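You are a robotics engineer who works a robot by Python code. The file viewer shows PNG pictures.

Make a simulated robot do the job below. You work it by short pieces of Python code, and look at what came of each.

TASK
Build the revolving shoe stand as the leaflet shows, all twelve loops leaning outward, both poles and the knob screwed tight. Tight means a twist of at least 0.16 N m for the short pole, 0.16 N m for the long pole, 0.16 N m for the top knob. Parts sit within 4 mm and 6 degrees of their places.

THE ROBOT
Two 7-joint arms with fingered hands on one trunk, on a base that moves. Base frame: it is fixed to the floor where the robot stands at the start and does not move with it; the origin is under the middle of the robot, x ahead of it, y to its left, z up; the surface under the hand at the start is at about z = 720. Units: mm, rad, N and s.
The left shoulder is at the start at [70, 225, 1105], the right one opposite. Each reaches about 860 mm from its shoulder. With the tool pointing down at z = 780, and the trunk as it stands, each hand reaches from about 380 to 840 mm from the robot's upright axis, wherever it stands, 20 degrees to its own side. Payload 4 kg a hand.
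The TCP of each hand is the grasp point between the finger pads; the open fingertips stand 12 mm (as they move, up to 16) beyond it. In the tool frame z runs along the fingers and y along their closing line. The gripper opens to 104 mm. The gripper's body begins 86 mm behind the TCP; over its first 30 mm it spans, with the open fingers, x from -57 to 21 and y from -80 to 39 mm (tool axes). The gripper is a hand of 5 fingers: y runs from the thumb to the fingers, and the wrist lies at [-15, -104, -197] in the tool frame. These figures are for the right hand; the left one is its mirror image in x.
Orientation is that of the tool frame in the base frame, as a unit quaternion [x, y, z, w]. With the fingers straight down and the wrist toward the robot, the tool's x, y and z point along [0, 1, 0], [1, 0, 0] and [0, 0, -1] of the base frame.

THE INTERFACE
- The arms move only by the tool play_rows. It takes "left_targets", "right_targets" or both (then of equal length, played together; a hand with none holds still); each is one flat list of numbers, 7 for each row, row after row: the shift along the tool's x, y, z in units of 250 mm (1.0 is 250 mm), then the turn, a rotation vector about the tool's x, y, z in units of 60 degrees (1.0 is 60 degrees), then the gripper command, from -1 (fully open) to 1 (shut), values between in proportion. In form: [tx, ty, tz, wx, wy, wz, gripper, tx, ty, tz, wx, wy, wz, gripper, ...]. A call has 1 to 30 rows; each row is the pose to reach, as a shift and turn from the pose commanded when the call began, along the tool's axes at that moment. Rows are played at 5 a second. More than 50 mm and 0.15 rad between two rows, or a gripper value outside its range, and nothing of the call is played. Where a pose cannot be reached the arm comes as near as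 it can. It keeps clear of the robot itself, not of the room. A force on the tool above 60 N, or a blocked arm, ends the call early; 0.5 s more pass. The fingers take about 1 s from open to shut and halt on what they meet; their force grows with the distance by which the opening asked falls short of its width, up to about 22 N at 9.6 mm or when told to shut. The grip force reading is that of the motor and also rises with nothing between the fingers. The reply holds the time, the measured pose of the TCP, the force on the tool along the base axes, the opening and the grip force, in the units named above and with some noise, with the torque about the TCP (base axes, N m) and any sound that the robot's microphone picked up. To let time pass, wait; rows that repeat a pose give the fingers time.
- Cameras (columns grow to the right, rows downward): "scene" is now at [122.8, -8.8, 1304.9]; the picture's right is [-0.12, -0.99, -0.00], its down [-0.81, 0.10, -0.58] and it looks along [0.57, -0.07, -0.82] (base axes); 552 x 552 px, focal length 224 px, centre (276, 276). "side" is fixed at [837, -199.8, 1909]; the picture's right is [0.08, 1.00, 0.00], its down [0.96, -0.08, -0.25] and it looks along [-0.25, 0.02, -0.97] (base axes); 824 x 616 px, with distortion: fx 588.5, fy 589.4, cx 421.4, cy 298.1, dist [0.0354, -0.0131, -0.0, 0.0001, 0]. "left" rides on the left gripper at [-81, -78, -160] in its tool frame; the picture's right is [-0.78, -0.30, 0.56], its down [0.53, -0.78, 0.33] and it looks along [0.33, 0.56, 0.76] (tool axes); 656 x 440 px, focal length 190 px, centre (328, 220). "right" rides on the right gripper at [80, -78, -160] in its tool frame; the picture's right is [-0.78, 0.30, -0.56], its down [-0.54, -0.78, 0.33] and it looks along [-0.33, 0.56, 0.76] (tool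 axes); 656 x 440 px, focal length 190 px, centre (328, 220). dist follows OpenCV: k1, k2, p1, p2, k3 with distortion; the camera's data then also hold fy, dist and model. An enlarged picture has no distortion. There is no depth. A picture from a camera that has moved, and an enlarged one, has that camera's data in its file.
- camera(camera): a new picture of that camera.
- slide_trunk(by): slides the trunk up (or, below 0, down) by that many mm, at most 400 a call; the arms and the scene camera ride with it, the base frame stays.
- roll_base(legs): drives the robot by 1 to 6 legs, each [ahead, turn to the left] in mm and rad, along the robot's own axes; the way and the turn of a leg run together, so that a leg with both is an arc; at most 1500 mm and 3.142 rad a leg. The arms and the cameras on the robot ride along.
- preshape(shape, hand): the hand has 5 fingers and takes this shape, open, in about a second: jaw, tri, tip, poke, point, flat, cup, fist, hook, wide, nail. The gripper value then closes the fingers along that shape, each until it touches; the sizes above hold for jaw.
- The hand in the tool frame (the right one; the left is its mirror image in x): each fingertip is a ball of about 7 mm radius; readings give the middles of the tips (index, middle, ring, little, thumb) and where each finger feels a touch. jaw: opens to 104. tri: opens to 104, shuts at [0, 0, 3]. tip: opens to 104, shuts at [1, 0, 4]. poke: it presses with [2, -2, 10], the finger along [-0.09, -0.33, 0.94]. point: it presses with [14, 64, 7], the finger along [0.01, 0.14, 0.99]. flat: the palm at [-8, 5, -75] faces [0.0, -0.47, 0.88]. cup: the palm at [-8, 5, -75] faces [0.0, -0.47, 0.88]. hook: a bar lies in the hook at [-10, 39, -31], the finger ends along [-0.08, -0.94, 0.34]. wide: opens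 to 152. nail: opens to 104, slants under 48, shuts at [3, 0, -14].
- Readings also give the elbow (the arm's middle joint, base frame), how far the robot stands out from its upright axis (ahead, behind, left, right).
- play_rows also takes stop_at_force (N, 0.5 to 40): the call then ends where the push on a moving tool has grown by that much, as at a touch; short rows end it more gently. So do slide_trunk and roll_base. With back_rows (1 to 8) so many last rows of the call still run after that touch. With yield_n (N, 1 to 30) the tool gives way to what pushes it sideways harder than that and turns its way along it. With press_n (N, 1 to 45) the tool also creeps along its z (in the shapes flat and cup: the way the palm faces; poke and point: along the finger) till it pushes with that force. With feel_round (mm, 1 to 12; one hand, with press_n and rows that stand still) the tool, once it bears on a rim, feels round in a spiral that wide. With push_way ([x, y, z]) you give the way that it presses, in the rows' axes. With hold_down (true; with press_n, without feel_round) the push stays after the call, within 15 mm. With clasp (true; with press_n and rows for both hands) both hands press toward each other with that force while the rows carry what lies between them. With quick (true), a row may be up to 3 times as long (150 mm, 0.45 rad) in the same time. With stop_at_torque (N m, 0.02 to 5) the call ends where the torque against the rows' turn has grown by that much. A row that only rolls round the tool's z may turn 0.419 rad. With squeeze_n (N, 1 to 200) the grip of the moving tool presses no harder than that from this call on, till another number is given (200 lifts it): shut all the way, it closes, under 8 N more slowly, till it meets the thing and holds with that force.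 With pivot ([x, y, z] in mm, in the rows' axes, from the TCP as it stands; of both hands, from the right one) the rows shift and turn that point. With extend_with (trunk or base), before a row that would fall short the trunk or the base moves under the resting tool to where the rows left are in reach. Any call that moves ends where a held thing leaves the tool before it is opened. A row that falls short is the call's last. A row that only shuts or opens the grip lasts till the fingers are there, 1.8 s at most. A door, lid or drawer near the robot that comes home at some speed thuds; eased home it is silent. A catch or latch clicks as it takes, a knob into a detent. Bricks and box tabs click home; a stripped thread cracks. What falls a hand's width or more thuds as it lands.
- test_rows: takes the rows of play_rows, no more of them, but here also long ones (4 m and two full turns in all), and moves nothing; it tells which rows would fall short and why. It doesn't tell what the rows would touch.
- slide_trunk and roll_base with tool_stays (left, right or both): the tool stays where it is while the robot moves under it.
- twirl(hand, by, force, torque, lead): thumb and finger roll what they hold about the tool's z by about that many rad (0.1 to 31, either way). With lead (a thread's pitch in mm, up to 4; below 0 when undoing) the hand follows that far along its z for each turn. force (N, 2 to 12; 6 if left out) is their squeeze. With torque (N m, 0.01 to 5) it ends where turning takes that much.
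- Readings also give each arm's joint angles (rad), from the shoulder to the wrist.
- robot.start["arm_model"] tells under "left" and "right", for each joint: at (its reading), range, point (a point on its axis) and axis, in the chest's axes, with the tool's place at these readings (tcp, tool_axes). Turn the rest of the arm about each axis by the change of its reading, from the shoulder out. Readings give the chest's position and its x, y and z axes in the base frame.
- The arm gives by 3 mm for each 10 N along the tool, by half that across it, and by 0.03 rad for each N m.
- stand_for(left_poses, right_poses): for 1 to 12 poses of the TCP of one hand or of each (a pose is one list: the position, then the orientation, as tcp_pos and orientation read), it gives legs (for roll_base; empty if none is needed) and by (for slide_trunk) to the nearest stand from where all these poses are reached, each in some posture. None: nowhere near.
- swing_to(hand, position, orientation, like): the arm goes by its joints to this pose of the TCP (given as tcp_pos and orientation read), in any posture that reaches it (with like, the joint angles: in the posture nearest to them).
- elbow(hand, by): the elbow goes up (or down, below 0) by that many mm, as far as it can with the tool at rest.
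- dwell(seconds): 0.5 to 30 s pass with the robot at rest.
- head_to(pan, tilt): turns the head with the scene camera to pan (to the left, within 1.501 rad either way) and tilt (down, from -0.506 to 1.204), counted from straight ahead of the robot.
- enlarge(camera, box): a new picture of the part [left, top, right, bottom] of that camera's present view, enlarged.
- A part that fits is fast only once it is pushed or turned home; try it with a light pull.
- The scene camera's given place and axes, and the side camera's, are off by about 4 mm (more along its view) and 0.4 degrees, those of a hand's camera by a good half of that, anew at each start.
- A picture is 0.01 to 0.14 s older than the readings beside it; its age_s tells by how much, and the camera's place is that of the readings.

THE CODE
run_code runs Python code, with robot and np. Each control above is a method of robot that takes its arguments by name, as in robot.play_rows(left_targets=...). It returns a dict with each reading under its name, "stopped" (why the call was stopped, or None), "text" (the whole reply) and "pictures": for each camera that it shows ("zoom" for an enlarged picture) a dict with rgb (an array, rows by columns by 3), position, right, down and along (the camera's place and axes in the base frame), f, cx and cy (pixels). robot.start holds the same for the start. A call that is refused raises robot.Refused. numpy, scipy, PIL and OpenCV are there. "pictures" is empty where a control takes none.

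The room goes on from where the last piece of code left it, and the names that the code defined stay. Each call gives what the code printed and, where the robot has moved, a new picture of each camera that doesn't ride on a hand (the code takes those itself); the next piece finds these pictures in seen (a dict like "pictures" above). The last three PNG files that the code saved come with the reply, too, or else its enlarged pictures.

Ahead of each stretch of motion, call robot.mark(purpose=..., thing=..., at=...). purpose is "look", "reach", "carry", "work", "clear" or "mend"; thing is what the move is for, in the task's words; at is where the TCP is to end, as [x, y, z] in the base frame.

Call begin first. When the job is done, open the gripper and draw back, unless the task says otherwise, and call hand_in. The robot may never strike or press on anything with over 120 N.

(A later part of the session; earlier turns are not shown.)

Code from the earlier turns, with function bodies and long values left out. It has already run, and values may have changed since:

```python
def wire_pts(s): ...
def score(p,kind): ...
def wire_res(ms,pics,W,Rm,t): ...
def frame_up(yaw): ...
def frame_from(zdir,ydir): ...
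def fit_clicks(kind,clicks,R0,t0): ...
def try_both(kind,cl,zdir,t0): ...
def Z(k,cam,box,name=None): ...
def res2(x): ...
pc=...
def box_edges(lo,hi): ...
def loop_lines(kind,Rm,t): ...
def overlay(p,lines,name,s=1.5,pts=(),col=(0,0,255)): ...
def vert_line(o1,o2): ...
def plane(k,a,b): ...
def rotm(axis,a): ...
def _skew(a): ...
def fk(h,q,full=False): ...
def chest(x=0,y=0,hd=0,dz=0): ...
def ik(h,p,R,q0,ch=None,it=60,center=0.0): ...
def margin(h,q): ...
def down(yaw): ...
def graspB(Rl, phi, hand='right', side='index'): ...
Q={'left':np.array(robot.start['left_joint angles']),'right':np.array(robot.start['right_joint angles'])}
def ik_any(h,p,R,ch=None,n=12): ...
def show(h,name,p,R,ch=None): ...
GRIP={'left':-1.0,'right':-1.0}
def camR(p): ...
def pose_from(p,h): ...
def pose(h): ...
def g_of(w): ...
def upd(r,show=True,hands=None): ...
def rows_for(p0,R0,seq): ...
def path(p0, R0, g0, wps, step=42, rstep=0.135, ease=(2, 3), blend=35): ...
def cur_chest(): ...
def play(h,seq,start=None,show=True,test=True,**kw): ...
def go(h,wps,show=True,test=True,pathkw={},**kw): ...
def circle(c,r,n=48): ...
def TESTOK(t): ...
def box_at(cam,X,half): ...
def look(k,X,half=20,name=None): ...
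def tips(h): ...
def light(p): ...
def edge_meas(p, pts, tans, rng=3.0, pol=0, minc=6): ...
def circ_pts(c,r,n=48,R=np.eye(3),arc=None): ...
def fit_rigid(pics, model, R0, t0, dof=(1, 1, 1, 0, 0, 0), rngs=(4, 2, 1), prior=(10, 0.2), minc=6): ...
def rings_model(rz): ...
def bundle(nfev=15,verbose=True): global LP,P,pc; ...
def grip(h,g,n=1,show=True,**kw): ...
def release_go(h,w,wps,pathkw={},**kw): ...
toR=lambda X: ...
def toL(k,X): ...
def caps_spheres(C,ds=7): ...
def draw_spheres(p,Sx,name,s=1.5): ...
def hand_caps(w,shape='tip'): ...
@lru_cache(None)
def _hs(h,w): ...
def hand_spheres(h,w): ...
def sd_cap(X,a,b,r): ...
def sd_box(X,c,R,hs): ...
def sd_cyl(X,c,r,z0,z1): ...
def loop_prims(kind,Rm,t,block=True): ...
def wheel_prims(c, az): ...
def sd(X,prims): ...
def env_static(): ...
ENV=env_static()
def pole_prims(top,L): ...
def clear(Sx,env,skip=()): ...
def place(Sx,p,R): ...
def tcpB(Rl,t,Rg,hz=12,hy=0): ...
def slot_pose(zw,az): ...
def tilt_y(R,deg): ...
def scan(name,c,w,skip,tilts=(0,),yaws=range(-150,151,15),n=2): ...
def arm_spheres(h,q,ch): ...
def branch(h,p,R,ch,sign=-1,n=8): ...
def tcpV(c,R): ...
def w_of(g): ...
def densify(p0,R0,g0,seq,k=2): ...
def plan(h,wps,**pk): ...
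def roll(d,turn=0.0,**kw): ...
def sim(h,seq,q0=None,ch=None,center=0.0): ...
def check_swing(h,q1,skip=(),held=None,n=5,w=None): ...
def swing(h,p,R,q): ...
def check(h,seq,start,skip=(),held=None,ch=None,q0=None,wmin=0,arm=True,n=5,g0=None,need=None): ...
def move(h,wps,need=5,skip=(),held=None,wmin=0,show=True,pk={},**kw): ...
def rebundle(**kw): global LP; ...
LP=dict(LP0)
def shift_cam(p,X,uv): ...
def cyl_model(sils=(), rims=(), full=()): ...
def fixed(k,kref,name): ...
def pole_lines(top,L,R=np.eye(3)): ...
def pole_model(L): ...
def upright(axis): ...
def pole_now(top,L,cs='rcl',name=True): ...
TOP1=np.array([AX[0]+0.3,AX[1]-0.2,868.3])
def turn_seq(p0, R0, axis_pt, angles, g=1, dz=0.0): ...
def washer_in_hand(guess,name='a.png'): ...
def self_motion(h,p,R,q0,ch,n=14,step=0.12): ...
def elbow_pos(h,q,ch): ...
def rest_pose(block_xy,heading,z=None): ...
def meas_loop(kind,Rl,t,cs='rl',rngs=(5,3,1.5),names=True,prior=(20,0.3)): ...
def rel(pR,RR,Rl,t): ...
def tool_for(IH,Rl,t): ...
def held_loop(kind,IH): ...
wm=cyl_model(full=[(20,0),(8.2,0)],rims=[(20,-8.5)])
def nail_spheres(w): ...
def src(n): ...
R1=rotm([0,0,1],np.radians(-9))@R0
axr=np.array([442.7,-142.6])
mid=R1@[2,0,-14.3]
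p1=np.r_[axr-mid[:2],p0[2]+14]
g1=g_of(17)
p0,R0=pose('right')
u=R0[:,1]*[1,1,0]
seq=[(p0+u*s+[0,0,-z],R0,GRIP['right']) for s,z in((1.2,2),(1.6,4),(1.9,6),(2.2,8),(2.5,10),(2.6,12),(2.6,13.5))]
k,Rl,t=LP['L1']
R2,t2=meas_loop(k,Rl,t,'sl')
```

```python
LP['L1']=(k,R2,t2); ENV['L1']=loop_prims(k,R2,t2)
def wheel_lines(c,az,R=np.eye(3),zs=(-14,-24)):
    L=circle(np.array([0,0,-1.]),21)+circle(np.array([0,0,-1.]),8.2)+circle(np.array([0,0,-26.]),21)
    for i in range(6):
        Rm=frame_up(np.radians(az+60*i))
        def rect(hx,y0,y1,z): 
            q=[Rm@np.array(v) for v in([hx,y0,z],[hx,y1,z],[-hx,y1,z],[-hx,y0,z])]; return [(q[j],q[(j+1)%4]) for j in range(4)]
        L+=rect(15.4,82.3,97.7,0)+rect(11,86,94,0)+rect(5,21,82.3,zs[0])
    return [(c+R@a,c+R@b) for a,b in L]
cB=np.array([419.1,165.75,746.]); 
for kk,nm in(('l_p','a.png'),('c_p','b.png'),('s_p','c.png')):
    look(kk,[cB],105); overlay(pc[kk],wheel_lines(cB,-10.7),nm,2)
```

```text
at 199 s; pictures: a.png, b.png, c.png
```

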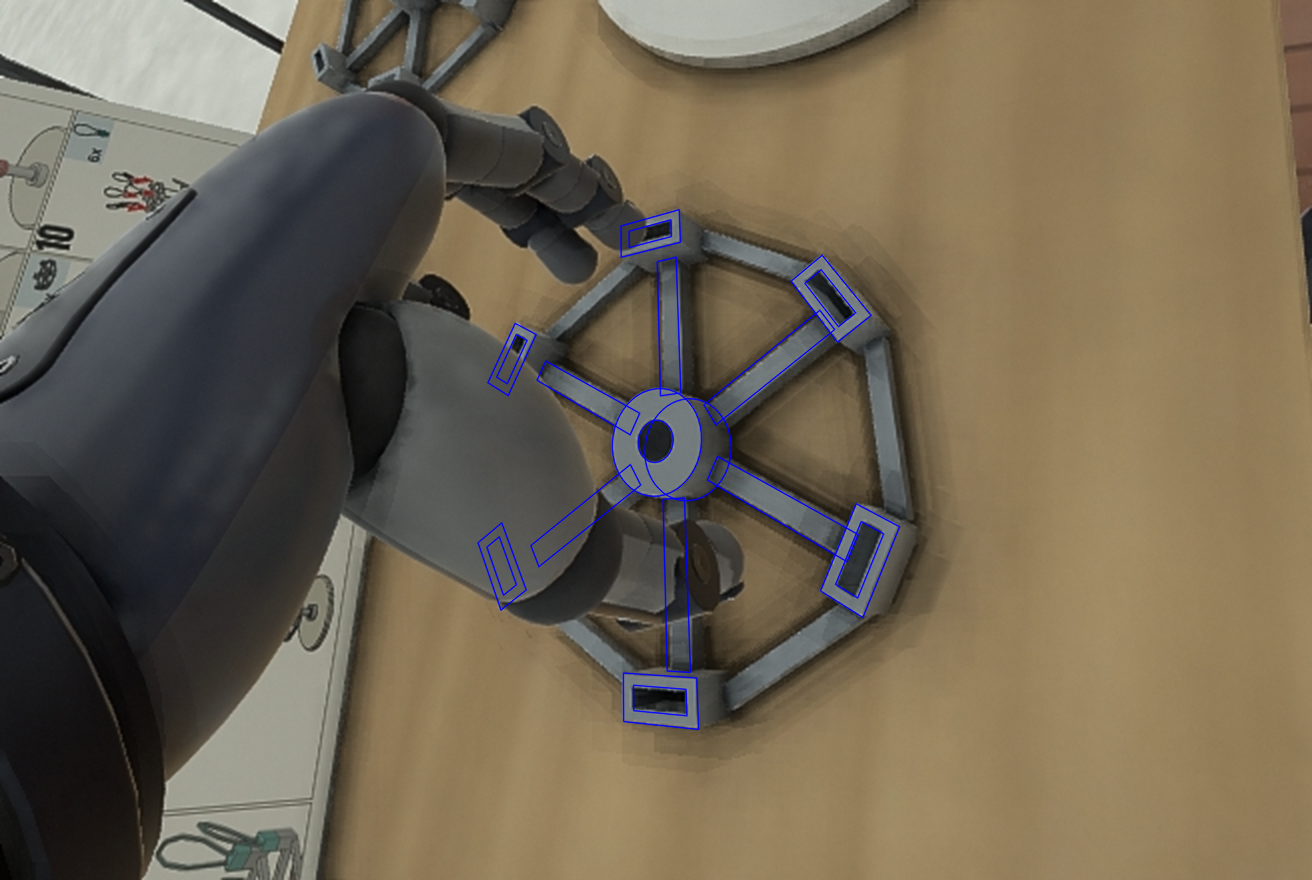

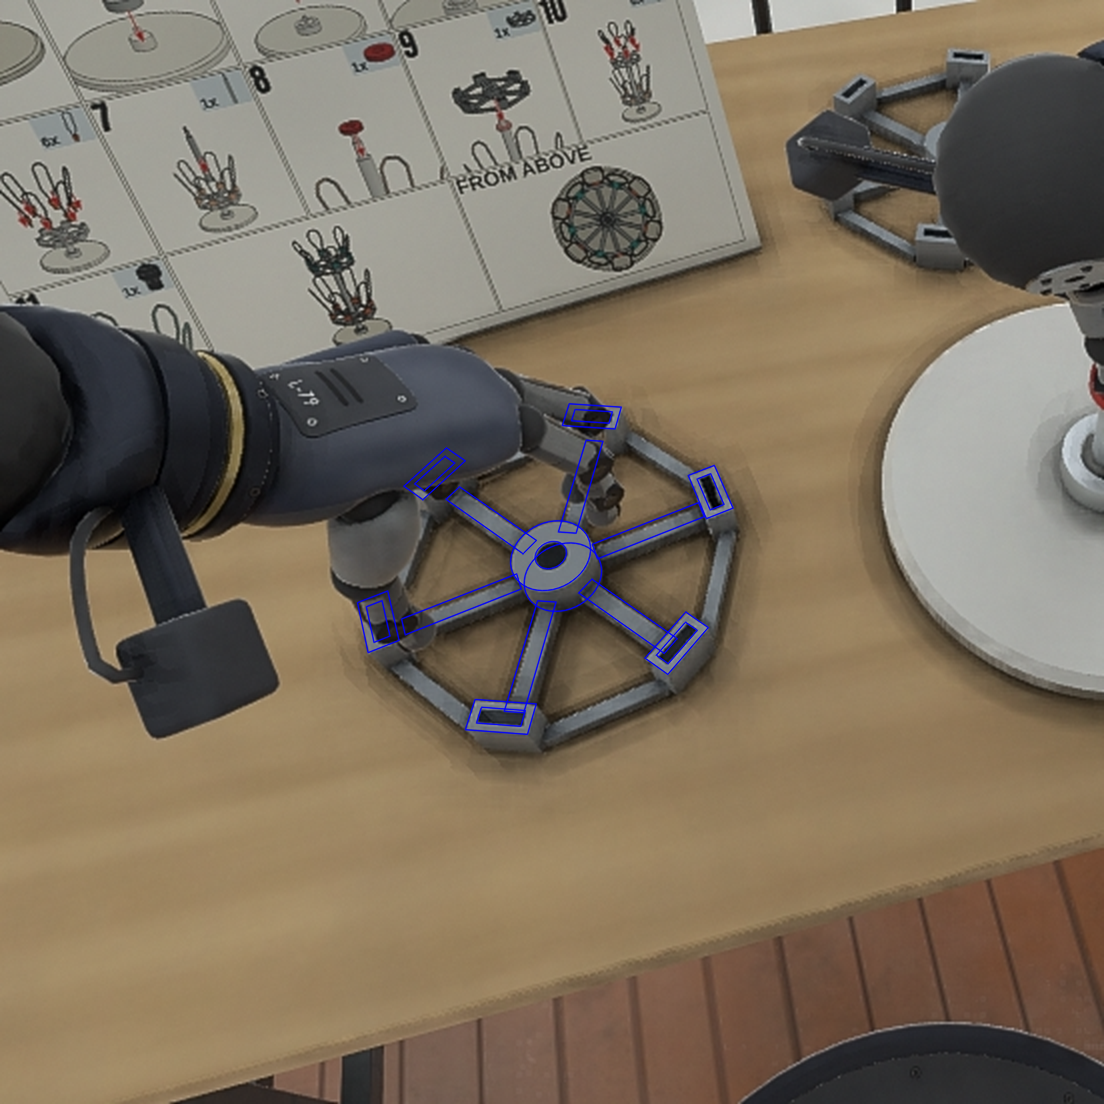

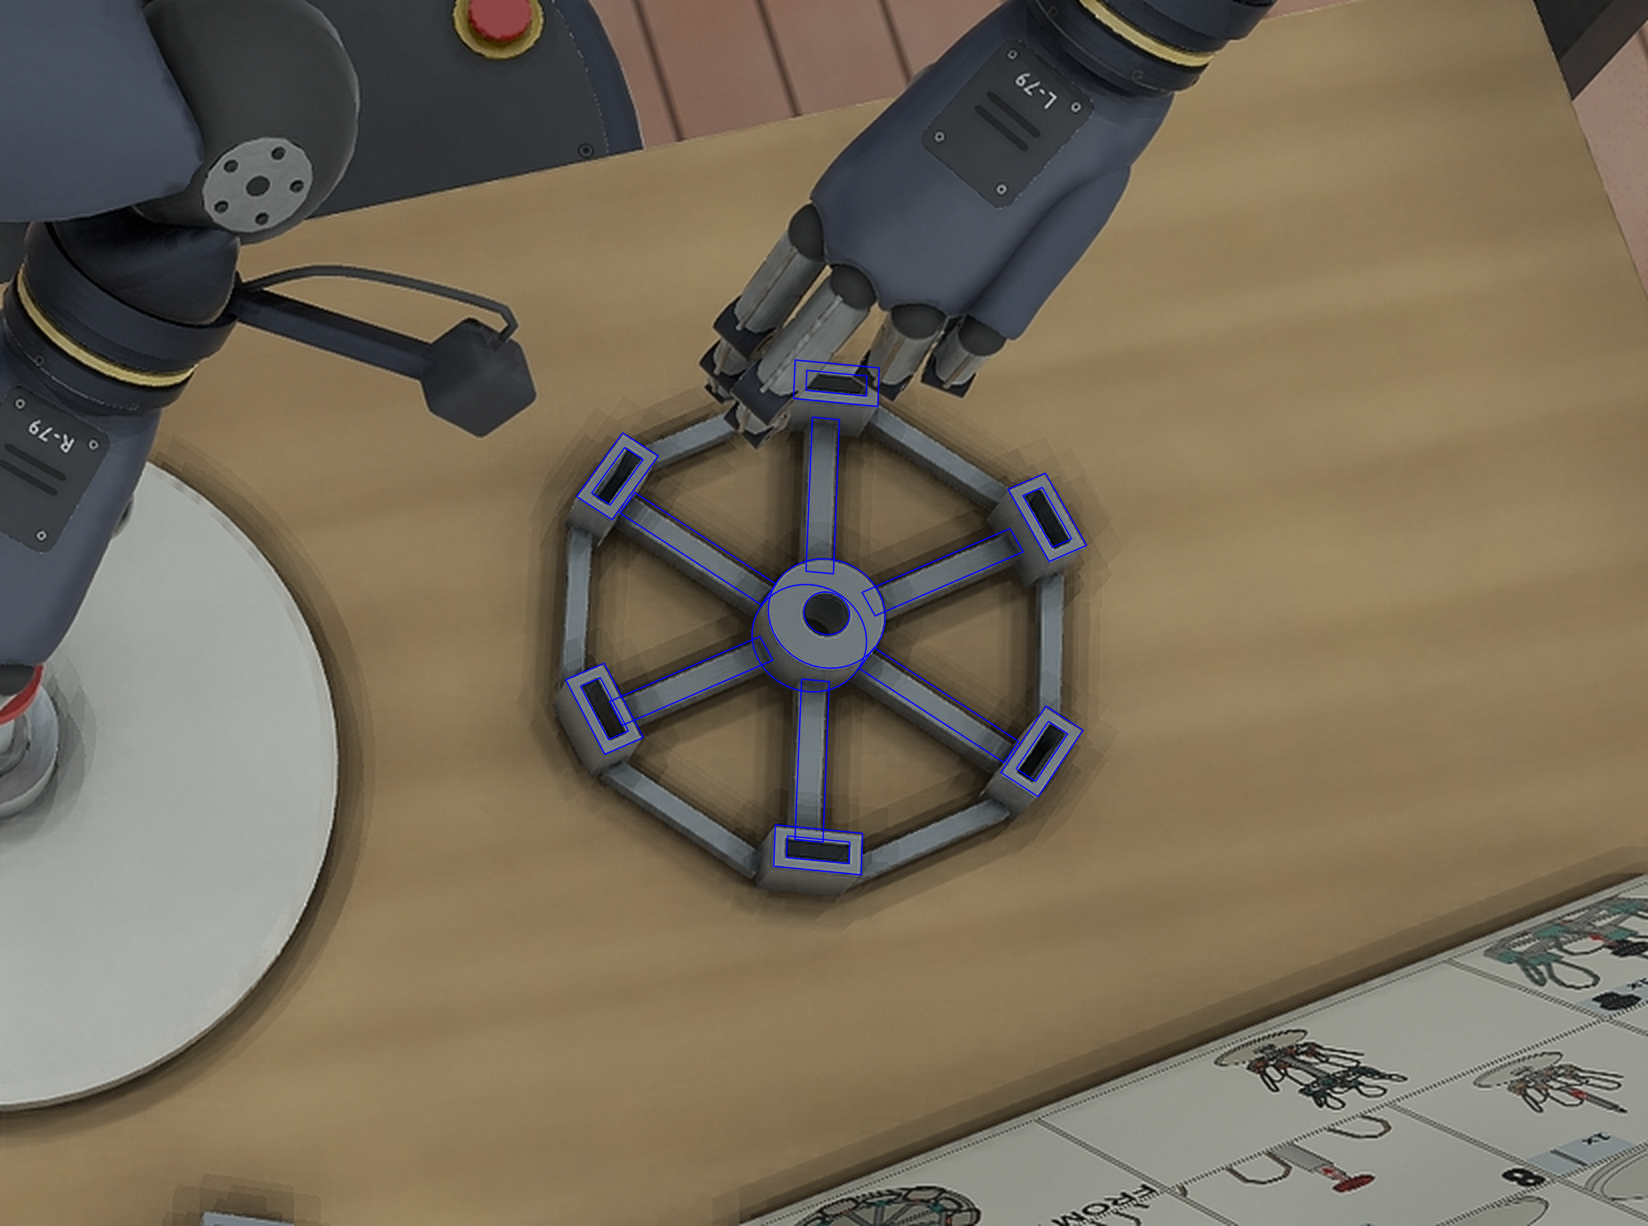

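```python
def seg_pts(a,b,n,m=0.15):
    s=np.linspace(m,1-m,n)[:,None]; return a+(b-a)*s,np.tile((b-a)/np.linalg.norm(b-a),(n,1))
def _wm(slots=range(6),hub=True):
    A=[];B=[]
    if hub:
        for r_ in(21,8.2):
            x,y=circ_pts(np.array([0,0,-1.]),r_,28); A.append(x);B.append(y)
    for i in slots:
        Rm=frame_up(np.radians(60*i))
        for hx,hy in((15.4,7.7),(11,4)):
            q=[Rm@np.array(v) for v in([hx,90-hy,0],[hx,90+hy,0],[-hx,90+hy,0],[-hx,90-hy,0])]
            for j in range(4):
                x,y=seg_pts(q[j],q[(j+1)%4],5 if j%2 else 3,0.15 if j%2 else 0.25); A.append(x);B.append(y)
    return np.concatenate(A),np.concatenate(B)
def wheel_model(slots=range(6),hub=True):
    M=_wm(slots,hub); return lambda p,R,t:M
def meas_wheel(Rw,c,cs='sl',dof=(1,1,1,1,1,1),slots=range(6),hub=True,rngs=(3,1.5,0.8),names=True,half=105,prior=(10,0.2),fresh=True):
    F=[look(k+'_w',[c],half) if fresh else pc[k+'_w'] for k in cs]
    R_,t_,info=fit_rigid(F,wheel_model(slots,hub),Rw,c,dof=dof,rngs=rngs,prior=prior,minc=4)
    az=np.degrees(np.arctan2(R_[1,1],R_[0,1])); print('wheel',cs,t_,'az',round(az,2),'up',R_[:,2].round(4).tolist(),info)
    if names:
        for p,n in zip(F,'abc'): overlay(p,wheel_lines(t_,90,R_),n+'.png',1.5)
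    return R_,t_
print(frame_up(np.radians(90)))
for cs in('s','c','l','scl'): RB,cB_=meas_wheel(frame_up(np.radians(-10.7)),cB,cs,dof=(1,1,len(cs)>1,0,0,1),names=False)
def tri_spheres(h,w):
    S_=hand_spheres(h,w).copy(); return S_
Rg=down(-41); pg=np.r_[cB_[:2],741.]
seq,s0=plan('left',[(pg+[0,0,45],Rg,g_of(62)),(pg,Rg,g_of(62))]); qg=check('left',seq,s0,skip=('wheelB',))
for yaw in(-41,-55,-30):
    R1=down(yaw); seq2=path(pg,Rg,1,[(pg+[0,0,60],None,None),([432,20,915],None,None),([442.5,-144,915],R1,None),([442.5,-144,848],None,None)])
    check('left',seq2,(pg,Rg),skip=('wheelB','pole1'),q0=qg,wmin=42)
```

```text
[[ 1.  0.  0.]
 [-0.  1.  0.]
 [ 0.  0.  1.]]
wheel s [419.67 165.45 746.  ] az -9.83 up [-0.0, 0.0, 1.0] {'n': [141], 'inl': 0.75, 'med': 0.11}
wheel c [418.37 165.22 746.  ] az -10.22 up [-0.0, -0.0, 1.0] {'n': [103], 'inl': 0.66, 'med': 0.23}
wheel l [419.4  165.56 746.  ] az -11.57 up [0.0, 0.0, 1.0] {'n': [106], 'inl': 0.84, 'med': 0.18}
wheel scl [419.51 165.54 745.6 ] az -10.93 up [-0.0, -0.0, 1.0] {'n': [141, 103, 109], 'inl': 0.63, 'med': 0.25}
7 rows; ik err 0.0 margin 0.09 j 4 | ['hand-table:11.5@6', 'hand-base:138.8@6', 'hand-leaflet:143.2@6', 'arm-table:184.1@6', 'hand-wheelA:243.4@6'] q [ 0.83  1.04 -1.29  2.11 -2.33  0.84 -2.7 ]
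15 rows; ik err 0.0 margin 0.29 j 4 | ['hand-table:18.0@0', 'hand-base:78.1@14', 'hand-leaflet:146.4@0', 'hand-T1:173.0@14', 'hand-O1:178.0@14'] q [ 1.2   0.11 -1.38  1.74 -2.4   1.34 -2.28]
15 rows; ik err 0.0 margin 0.29 j 4 | ['hand-table:18.0@0', 'hand-base:78.1@14', 'hand-leaflet:146.4@0', 'hand-T1:167.1@14', 'hand-O1:177.9@14'] q [ 1.2   0.14 -1.36  1.71 -2.25  1.21 -2.58]
15 rows; ik err 0.0 margin 0.29 j 4 | ['hand-table:18.0@0', 'hand-base:78.1@14', 'hand-leaflet:146.4@0', 'hand-T1:179.2@14', 'hand-O1:180.3@14'] q [ 1.21  0.06 -1.4   1.74 -2.48  1.45 -2.07]
at 199 s; pictures: 506_zoom.png, 508_zoom.png, 510_zoom.png
```

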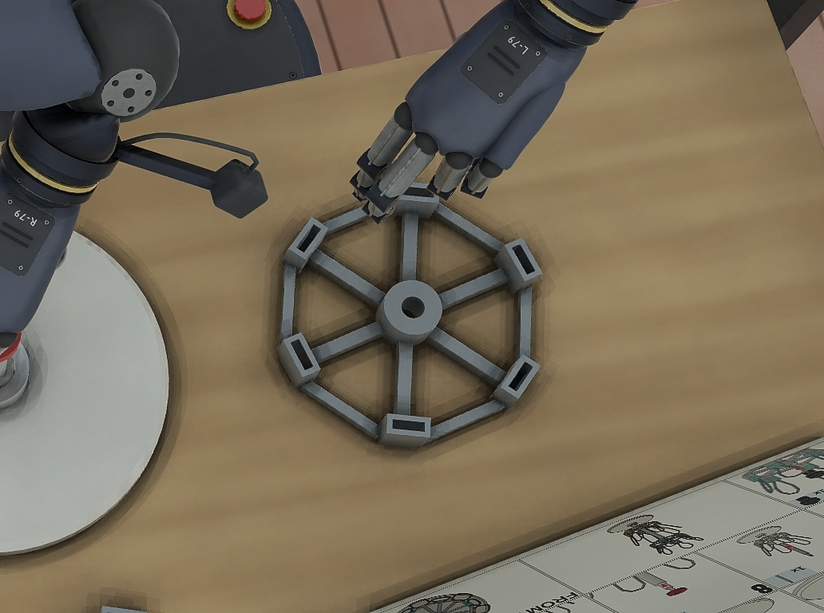

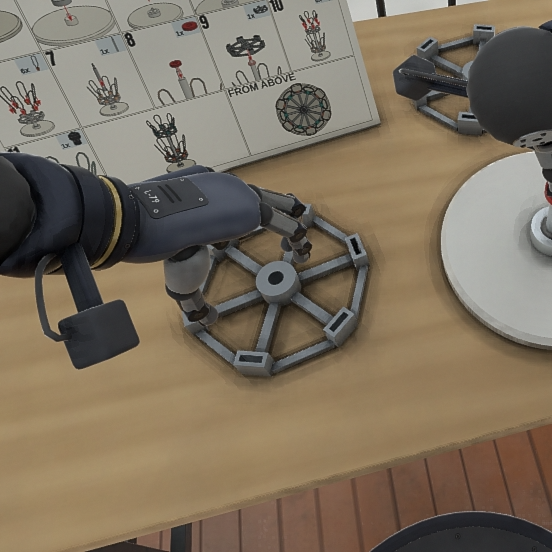

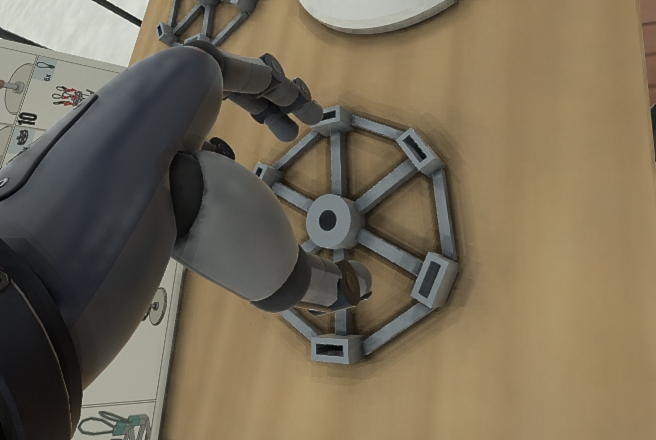

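```python
def play2(sL,stL,sR,stR,show=True,**kw):
    n=max(len(sL),len(sR)); sL=sL+[sL[-1]]*(n-len(sL)); sR=sR+[sR[-1]]*(n-len(sR))
    while sL:
        m=len(sL) if len(sL)<=30 else int(np.ceil(len(sL)/np.ceil(len(sL)/30)))
        a,sL=sL[:m],sL[m:]; b,sR=sR[:m],sR[m:]
        rows=dict(left_targets=rows_for(*stL,a),right_targets=rows_for(*stR,b))
        t=robot.test_rows(**rows)['text']
        if 'short' in t and not TESTOK(t): print('TEST:',t); raise RuntimeError('rows fall short')
        r=upd(robot.play_rows(**rows,**kw),show and not sL); GRIP['left']=a[-1][2]; GRIP['right']=b[-1][2]
        if r['stopped']: 
            if sL: upd(r)
            break
        stL=a[-1][:2]; stR=b[-1][:2]
    return r
p0,R0=pose('right')
sR,stR=plan('right',[(p0+[0,0,45],None,g_of(30)),([470,-220,945],None,None),([500,-325,960],down(-20),g_of(44))]); check('right',sR,stR,skip=('pole1',),need=10)
Rg=down(-41); pg=np.array([419.5,165.6,741.])
sL,stL=plan('left',[(pg+[-5,0,55],Rg,g_of(62)),(pg+[0,0,22],Rg,g_of(60))]); check('left',sL,stL,skip=('wheelB',),need=10)
robot.mark(purpose='reach',thing='wheel',at=pg.tolist())
r=play2(sL,stL,sR,stR)
RB,cB_=meas_wheel(RB,cB_,'l',dof=(1,1,1,0,0,1)); print(pose('left')[0],tips('left')[[0,1,4]])
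```

```text
9 rows; ik err 0.0 margin 0.21 j 6 | ['hand-O1:62.9@8', 'hand-base:85.7@0', 'hand-T1:88.2@8', 'hand-table:126.1@0', 'hand-T2:134.5@8'] q [ 1.92  1.19 -1.81  2.06  1.11 -1.36  1.26]
6 rows; ik err 0.0 margin 0.09 j 4 | ['hand-table:33.5@5', 'hand-base:143.0@5', 'hand-leaflet:152.8@5', 'arm-table:203.5@5', 'hand-wheelA:247.0@5'] q [ 0.87  1.06 -1.27  2.15 -2.28  0.88 -2.7 ]
t 200.9 stopped: None
   left_tcp_pos: [418.5, 165.2, 763.5]
   left_contact_force: [0.4, -0.2, -0.4]
   left_wrist_torque: [0.0, -0.01, -0.02]
   left_width: 61.3
   left_finger_force: 0.0
   left_fingertips: [[-9.3, 37.9, 3.6], [9.1, 37.5, 4.3], [24.5, -7.2, -54.6], [36.7, -8.1, -62.4], [0.0, -38.4, 2.6]]
   left_joint angles: [0.859, 1.063, -1.264, 2.15, -2.288, 0.876, -2.707]
   right_tcp_pos: [499.3, -324.8, 962.3]
   right_contact_force: [-0.9, 0.0, -0.1]
   right_wrist_torque: [0.02, 0.02, 0.01]
   right_width: 42.0
   right_finger_force: 0.1
   right_fingertips: [[1.0, 28.8, -12.4], [-9.4, -3.7, -47.5], [-25.7, -6.8, -55.3], [-38.0, -8.5, -62.0], [2.3, -30.0, -13.9]]
   right_joint angles: [1.927, 1.189, -1.819, 2.061, 1.114, -1.372, 1.271]
   left joints allow a turn about the tool's z of: [0.175, -1.396]
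   right joints allow a turn about the tool's z of: [2.269, -3.665]
wheel l [420.03 165.72 742.99] az -10.02 up [-0.0, -0.0, 1.0] {'n': [98], 'inl': 0.76, 'med': 0.17}
[419.22 166.24 762.33] [[441.58 134.25 758.79]
 [453.42 148.34 758.12]
 [390.36 191.57 759.64]]
at 201 s; pictures: scene, side, a.png
```

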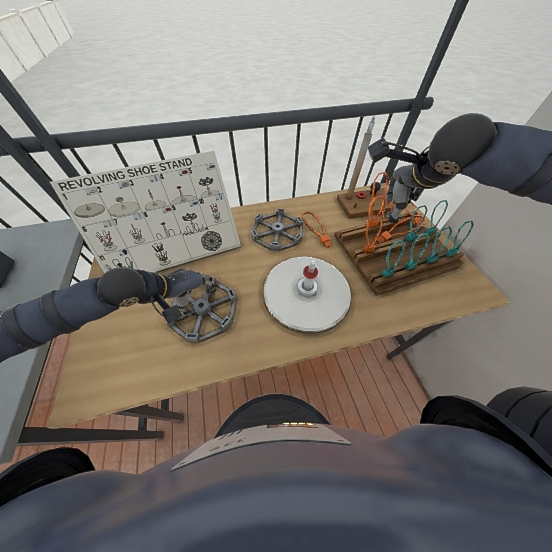

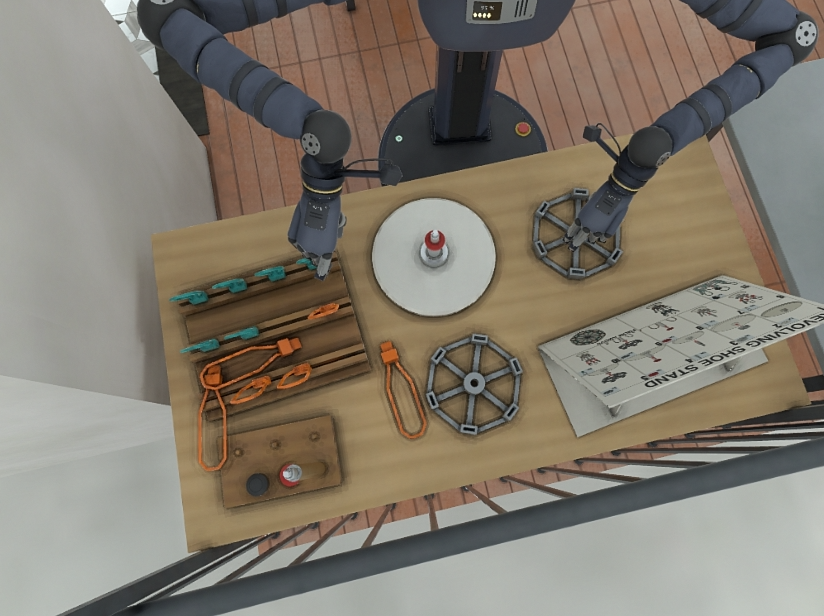

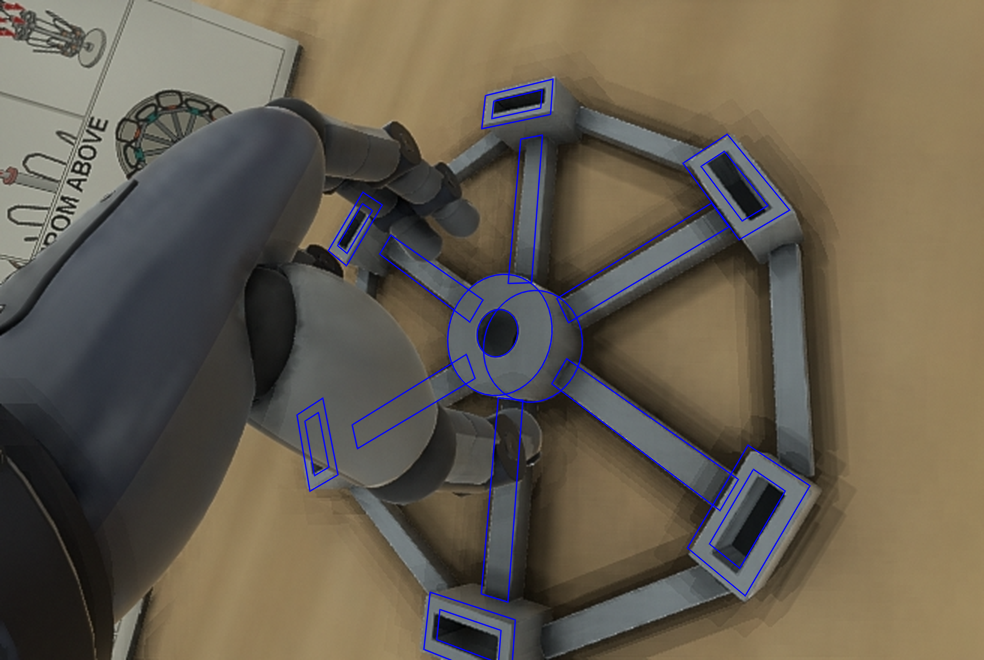

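```python
p0,R0=pose('left'); pg=np.r_[cB_[:2],739.5]-0.7*Rg[:,1]
seq=[(p0+(pg-p0)*[min(1,2*f),min(1,2*f),f],Rg,g_of(56)) for f in(0.25,0.55,0.8,0.95,1)]
r=play('left',seq,(p0,R0),stop_at_force=4)
if not r['stopped']:
    r=grip('left',1,squeeze_n=22)
    RB,cB_=meas_wheel(RB,cB_,'l',dof=(1,1,1,1,1,1)); pL,RL=pose('left'); IW=rel(pL,RL,RB,cB_); print(IW)
```

```text
t 202.2 stopped: None
   left_tcp_pos: [419.3, 165.2, 739.4]
   left_contact_force: [0.5, -0.5, 0.0]
   left_wrist_torque: [0.05, -0.03, -0.01]
   left_width: 56.5
   left_finger_force: 0.0
   left_fingertips: [[-8.9, 34.7, 3.9], [8.6, 35.2, 3.8], [24.5, -7.2, -54.6], [36.7, -8.1, -62.4], [0.1, -35.1, 2.9]]
   left_joint angles: [0.819, 1.042, -1.281, 2.108, -2.332, 0.843, -2.7]
   left joints allow a turn about the tool's z of: [0.175, -5.934]
t 203.7 stopped: None
   left_tcp_pos: [419.4, 165.1, 739.4]
   left_contact_force: [-0.1, 1.5, 0.0]
   left_mean force: [0.06, 0.0, 0.24]
   left_wrist_torque: [-0.09, -0.12, 0.05]
   left_width: 38.6
   left_finger_force: 15.3
   left_fingertips: [[-6.4, 26.1, 4.2], [7.3, 29.4, 4.3], [24.5, -7.0, -59.8], [36.1, -8.3, -65.5], [0.0, -27.1, 3.3]]
   left_touch: [[-10.8, 27.0, 11.6], [9.2, 27.9, 12.0], -, -, [1.1, -22.2, 2.8]]
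   left_joint angles: [0.815, 1.044, -1.279, 2.108, -2.339, 0.836, -2.697]
   left joints allow a turn about the tool's z of: [0.175, -5.934]
wheel l [419.9  166.68 745.69] az -11.55 up [-0.0075, 0.0245, 0.9997] {'n': [97], 'inl': 0.84, 'med': 0.12}
(array([[-0.87,  0.49,  0.01],
       [ 0.49,  0.87, -0.02],
       [-0.02, -0.01, -1.  ]]), array([ 0.26,  0.52, -5.17]))
at 204 s; pictures: scene, side, a.png
```

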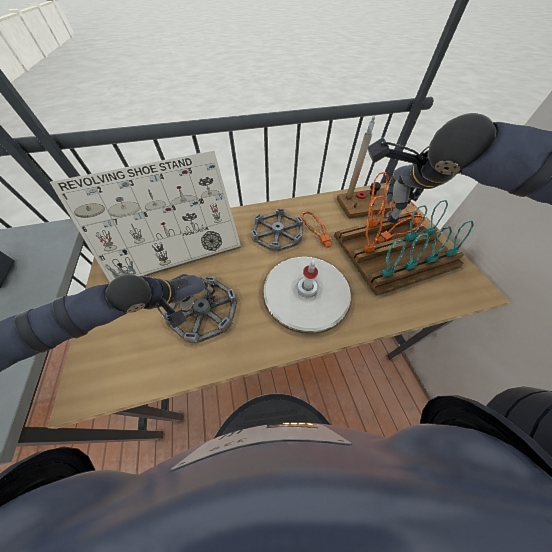

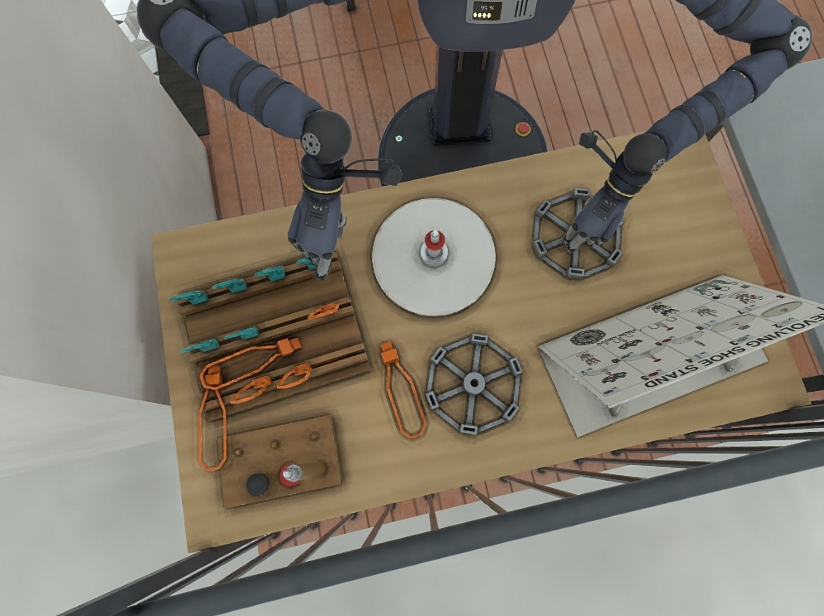

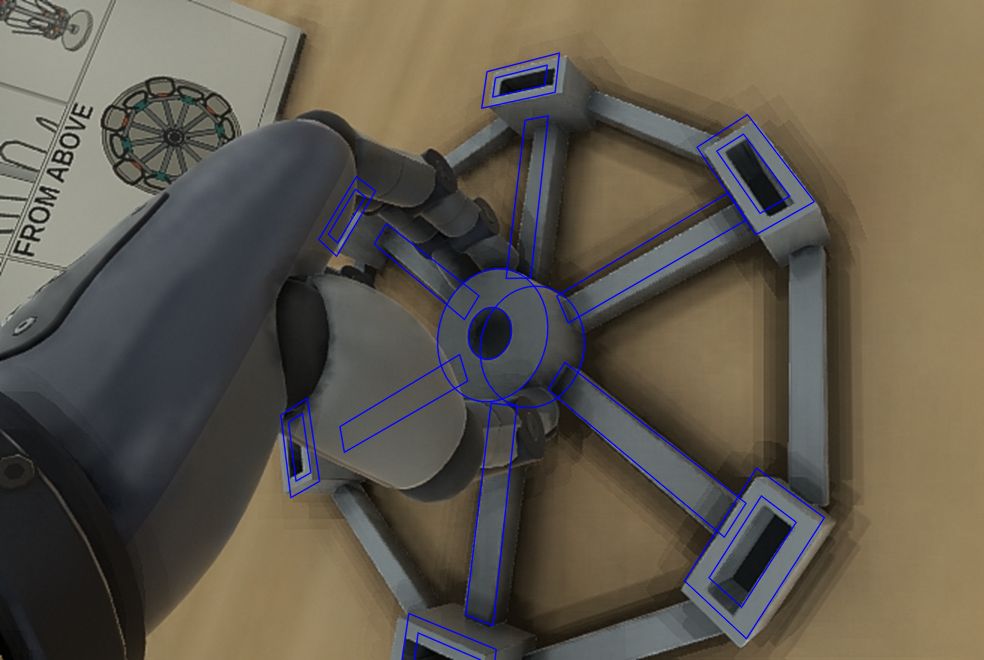

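```python
robot.mark(purpose='carry',thing='wheel',at=[442,-144,846])
p0,R0=pose('left')
r=play('left',[(p0+[0,0,z],R0,1) for z in(4,12,24,36)],(p0,R0))
RB,cB_=meas_wheel(RB,cB_+[0,0,36],'lcs',dof=(1,1,1,1,1,1)); pL,RL=pose('left'); IW=rel(pL,RL,RB,cB_); print(IW)
for cs in('l','ls'): meas_wheel(RB,cB_,cs,names=False,fresh=False)
```

```text
t 205.0 stopped: None
   left_tcp_pos: [418.4, 165.2, 775.2]
   left_contact_force: [-0.6, 1.4, -1.2]
   left_wrist_torque: [-0.03, 0.02, 0.02]
   left_width: 37.4
   left_finger_force: 22.0
   left_fingertips: [[-6.4, 26.1, 4.2], [7.3, 29.4, 4.3], [24.9, -4.4, -65.1], [37.0, -5.2, -71.0], [0.2, -26.1, 3.5]]
   left_touch: [[-9.1, 26.7, 12.0], [10.5, 28.0, 11.8], -, -, [1.8, -21.8, 2.9]]
   left_joint angles: [0.88, 1.07, -1.246, 2.169, -2.257, 0.908, -2.7]
   left joints allow a turn about the tool's z of: [0.175, -5.934]
wheel lcs [420.25 166.6  781.43] az -11.13 up [0.0159, -0.0035, 0.9999] {'n': [69, 98, 70], 'inl': 0.58, 'med': 0.31}
(array([[-0.87,  0.49,  0.01],
       [ 0.49,  0.87,  0.01],
       [ 0.  ,  0.01, -1.  ]]), array([ 0.17,  1.65, -4.7 ]))
wheel l [419.7  167.44 782.93] az -11.22 up [0.0273, -0.0112, 0.9996] {'n': [78], 'inl': 0.91, 'med': 0.08}
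wheel ls [420.02 167.33 782.37] az -11.48 up [0.0172, -0.0135, 0.9998] {'n': [75, 71], 'inl': 0.7, 'med': 0.19}
at 205 s; pictures: scene, side, a.png, b.png, c.png
```

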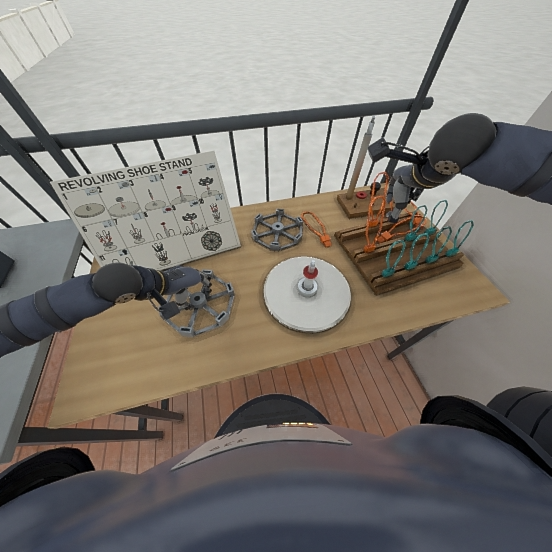

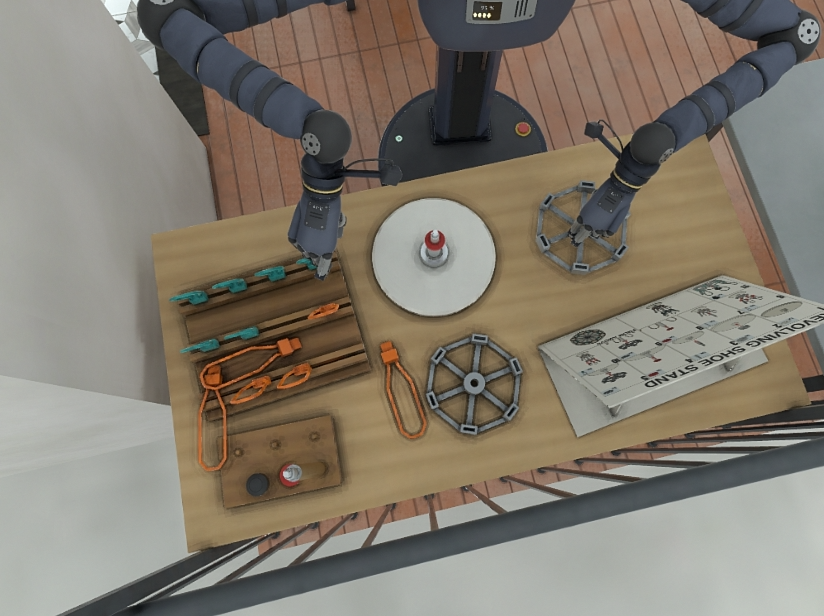

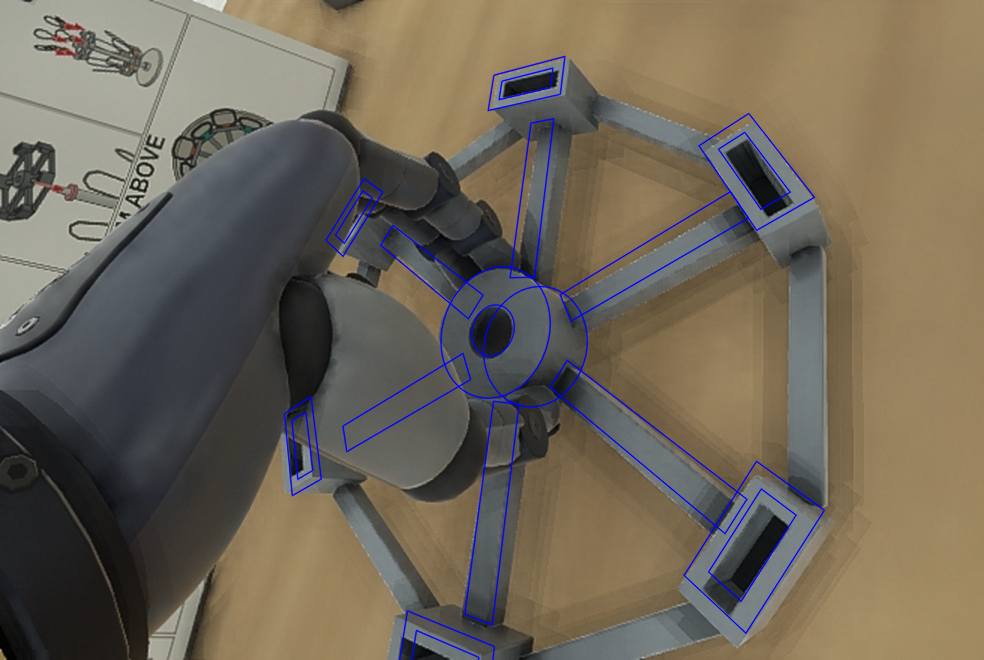

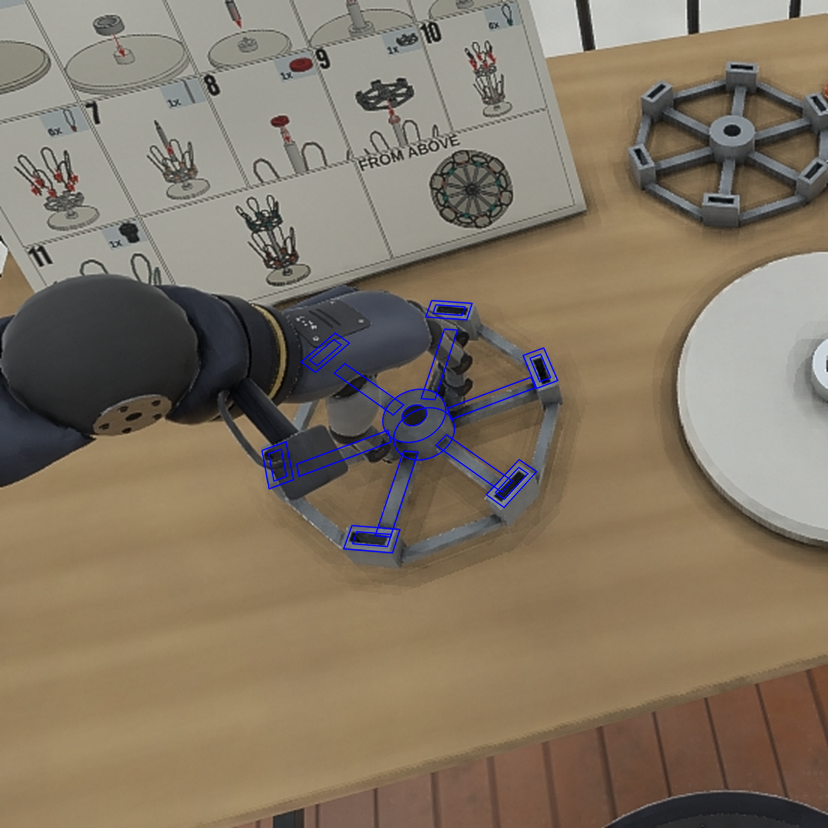

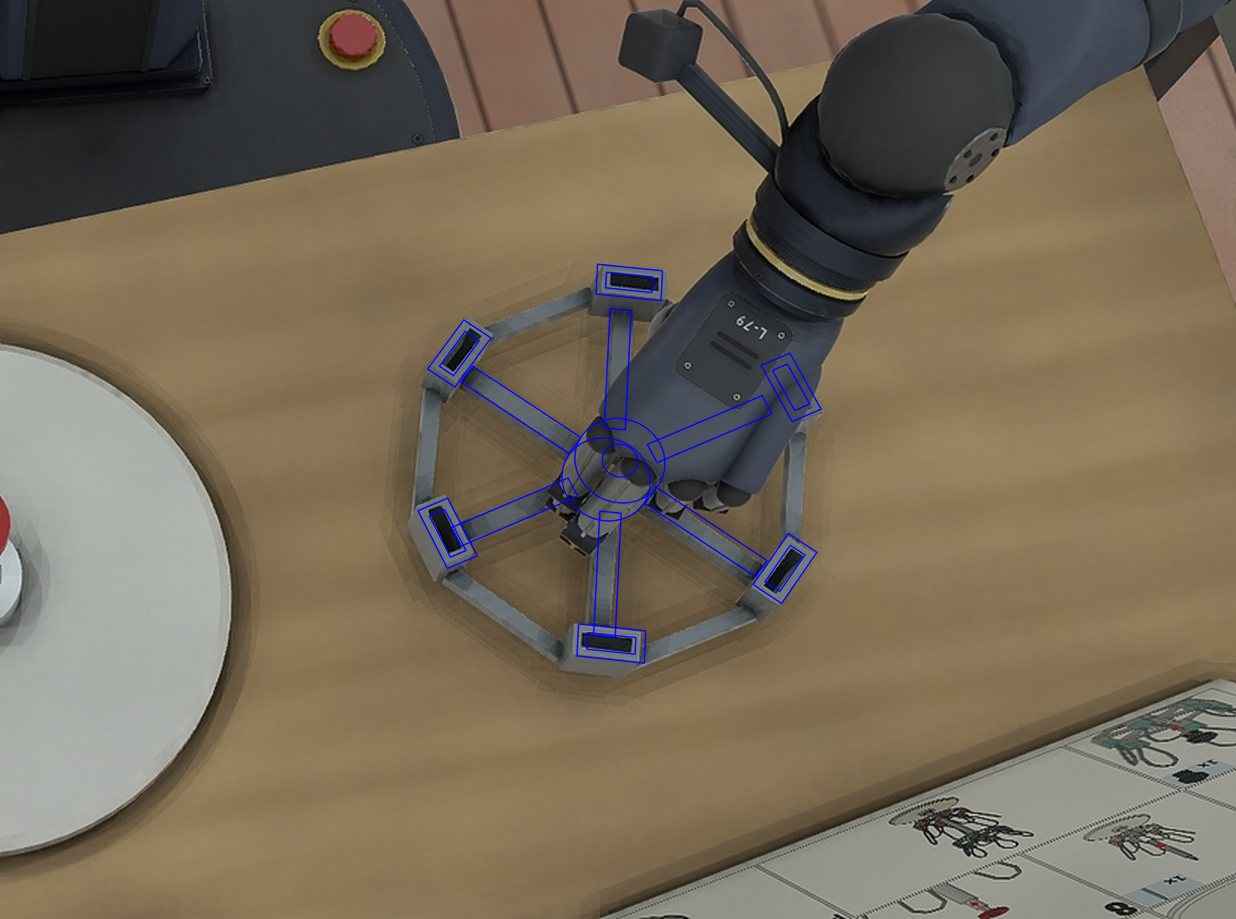

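```python
ENV.pop('wheelB',None)
ZW1=853.
qR=Q['right'].copy(); pR0,RR0=pose('right')
def reach_q(h,q,p0,R0,wps,ch):
    seq=path(p0,R0,0,wps); qs,es=sim(h,seq,q,ch); mg=np.array([margin(h,x) for x in qs]); return qs[-1],es.max(),mg.min(),mg.min(0).argmin()+1,margin(h,qs[-1]).min()
for phi in(10,35,45):
  for xs in(-26,-80,40):
    out=[]
    for az in(10,30,49,65,80,100):
        Rl,t=slot_pose(ZW1,az); Rg_=graspB(Rl,phi); pg_=tcpB(Rl,t,Rg_)
        q,e,m,j,me=reach_q('right',qR,pR0+[xs+26,0,0],RR0,[(pg_+[0,0,60],Rg_,0),(pg_,None,0)],chest(xs))
        out.append(f'{az}: e{e:.0f} m{m:.2f}j{j}')
    print(phi,xs,out)
```

```text
10 -26 ['10: e0 m0.07j6', '30: e0 m0.20j6', '49: e0 m0.34j6', '65: e0 m0.37j4', '80: e0 m0.31j4', '100: e0 m0.24j4']
10 -80 ['10: e0 m0.14j6', '30: e0 m0.28j6', '49: e0 m0.42j6', '65: e0 m0.44j4', '80: e0 m0.42j4', '100: e0 m0.38j4']
10 40 ['10: e0 m0.02j6', '30: e0 m0.11j6', '49: e0 m0.24j6', '65: e0 m0.21j4', '80: e0 m0.13j4', '100: e0 m0.03j4']
35 -26 ['10: e3 m0.02j6', '30: e0 m0.13j7', '49: e0 m0.28j4', '65: e0 m0.23j4', '80: e0 m0.21j4', '100: e0 m0.23j4']
35 -80 ['10: e0 m0.07j7', '30: e0 m0.24j7', '49: e0 m0.41j4', '65: e0 m0.39j4', '80: e0 m0.38j4', '100: e0 m0.38j4']
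35 40 ['10: e77 m0.02j6', '30: e0 m0.04j7', '49: e0 m0.08j4', '65: e0 m0.02j4', '80: e13 m0.02j4', '100: e1 m0.02j4']
45 -26 ['10: e26 m0.02j6', '30: e0 m0.08j7', '49: e0 m0.21j4', '65: e0 m0.19j4', '80: e0 m0.19j4', '100: e0 m0.25j4']
45 -80 ['10: e0 m0.07j7', '30: e0 m0.10j7', '49: e0 m0.32j7', '65: e0 m0.35j4', '80: e0 m0.36j4', '100: e0 m0.39j4']
45 40 ['10: e108 m0.02j6', '30: e0 m0.02j7', '49: e0 m0.02j4', '65: e23 m0.02j4', '80: e22 m0.02j4', '100: e0 m0.04j4']
at 205 s; pictures: none, as the robot has not moved
```

```python
Rt_=frame_up(np.radians(-6)); ct=np.array([442.6,-144.0,906.])
p1,R1=tool_for(IW,Rt_,ct); p0,R0=pose('left')
r=move('left',[([422,125,860],None,None),([434,-20,915],None,None),(p1+[0,15,10],R1,None),(p1,R1,None)],skip=('pole1',),wmin=42)
pL,RL=pose('left'); RB,cB_=RL@IW[0],pL+RL@IW[1]
for i,cs in enumerate(('lrcs','l','r','s','lr')): Rx,cx=meas_wheel(RB,cB_,cs,names=(i==0),fresh=(i==0))
```

```text
12 rows; ik err 0.0 margin 0.28 j 4 | ['hand-table:53.2@0', 'hand-base:131.6@11', 'hand-leaflet:163.5@0', 'hand-O1:187.3@11', 'hand-T1:188.5@11'] q [ 1.28  0.07 -1.32  1.78 -2.37  1.48 -2.19]
t 207.9 stopped: None
   left_tcp_pos: [439.1, -145.5, 899.1]
   left_contact_force: [-0.3, 0.3, -1.1]
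   left_wrist_torque: [0.0, 0.03, -0.02]
   left_width: 36.7
   left_finger_force: 21.5
   left_fingertips: [[-6.4, 26.1, 4.2], [7.3, 29.4, 4.3], [24.9, -4.4, -65.1], [37.0, -5.2, -71.0], [0.2, -26.1, 3.5]]
   left_touch: [[-9.8, 27.7, 12.5], [10.7, 28.0, 11.7], -, -, [2.3, -20.9, 3.3]]
   left_joint angles: [1.283, 0.07, -1.325, 1.784, -2.37, 1.475, -2.176]
   left joints allow a turn about the tool's z of: [0.698, -1.571]
wheel lrcs [ 440.32 -144.67  906.61] az -5.9 up [-0.0046, -0.0087, 1.0] {'n': [95, 28, 79, 58], 'inl': 0.58, 'med': 0.33}
wheel l [ 440.68 -144.62  906.21] az -6.67 up [-0.0076, -0.0367, 0.9993] {'n': [100], 'inl': 0.74, 'med': 0.15}
wheel r [ 439.75 -145.15  903.77] az -5.19 up [0.0819, -0.0004, 0.9966] {'n': [40], 'inl': 0.72, 'med': 0.1}
wheel s [ 434.77 -144.06  890.6 ] az -5.07 up [0.0362, -0.0061, 0.9993] {'n': [64], 'inl': 0.59, 'med': 0.28}
wheel lr [ 439.92 -144.84  907.39] az -7.45 up [0.0211, -0.0239, 0.9995] {'n': [98, 35], 'inl': 0.66, 'med': 0.18}
at 208 s; pictures: scene, side, a.png, b.png, c.png
```

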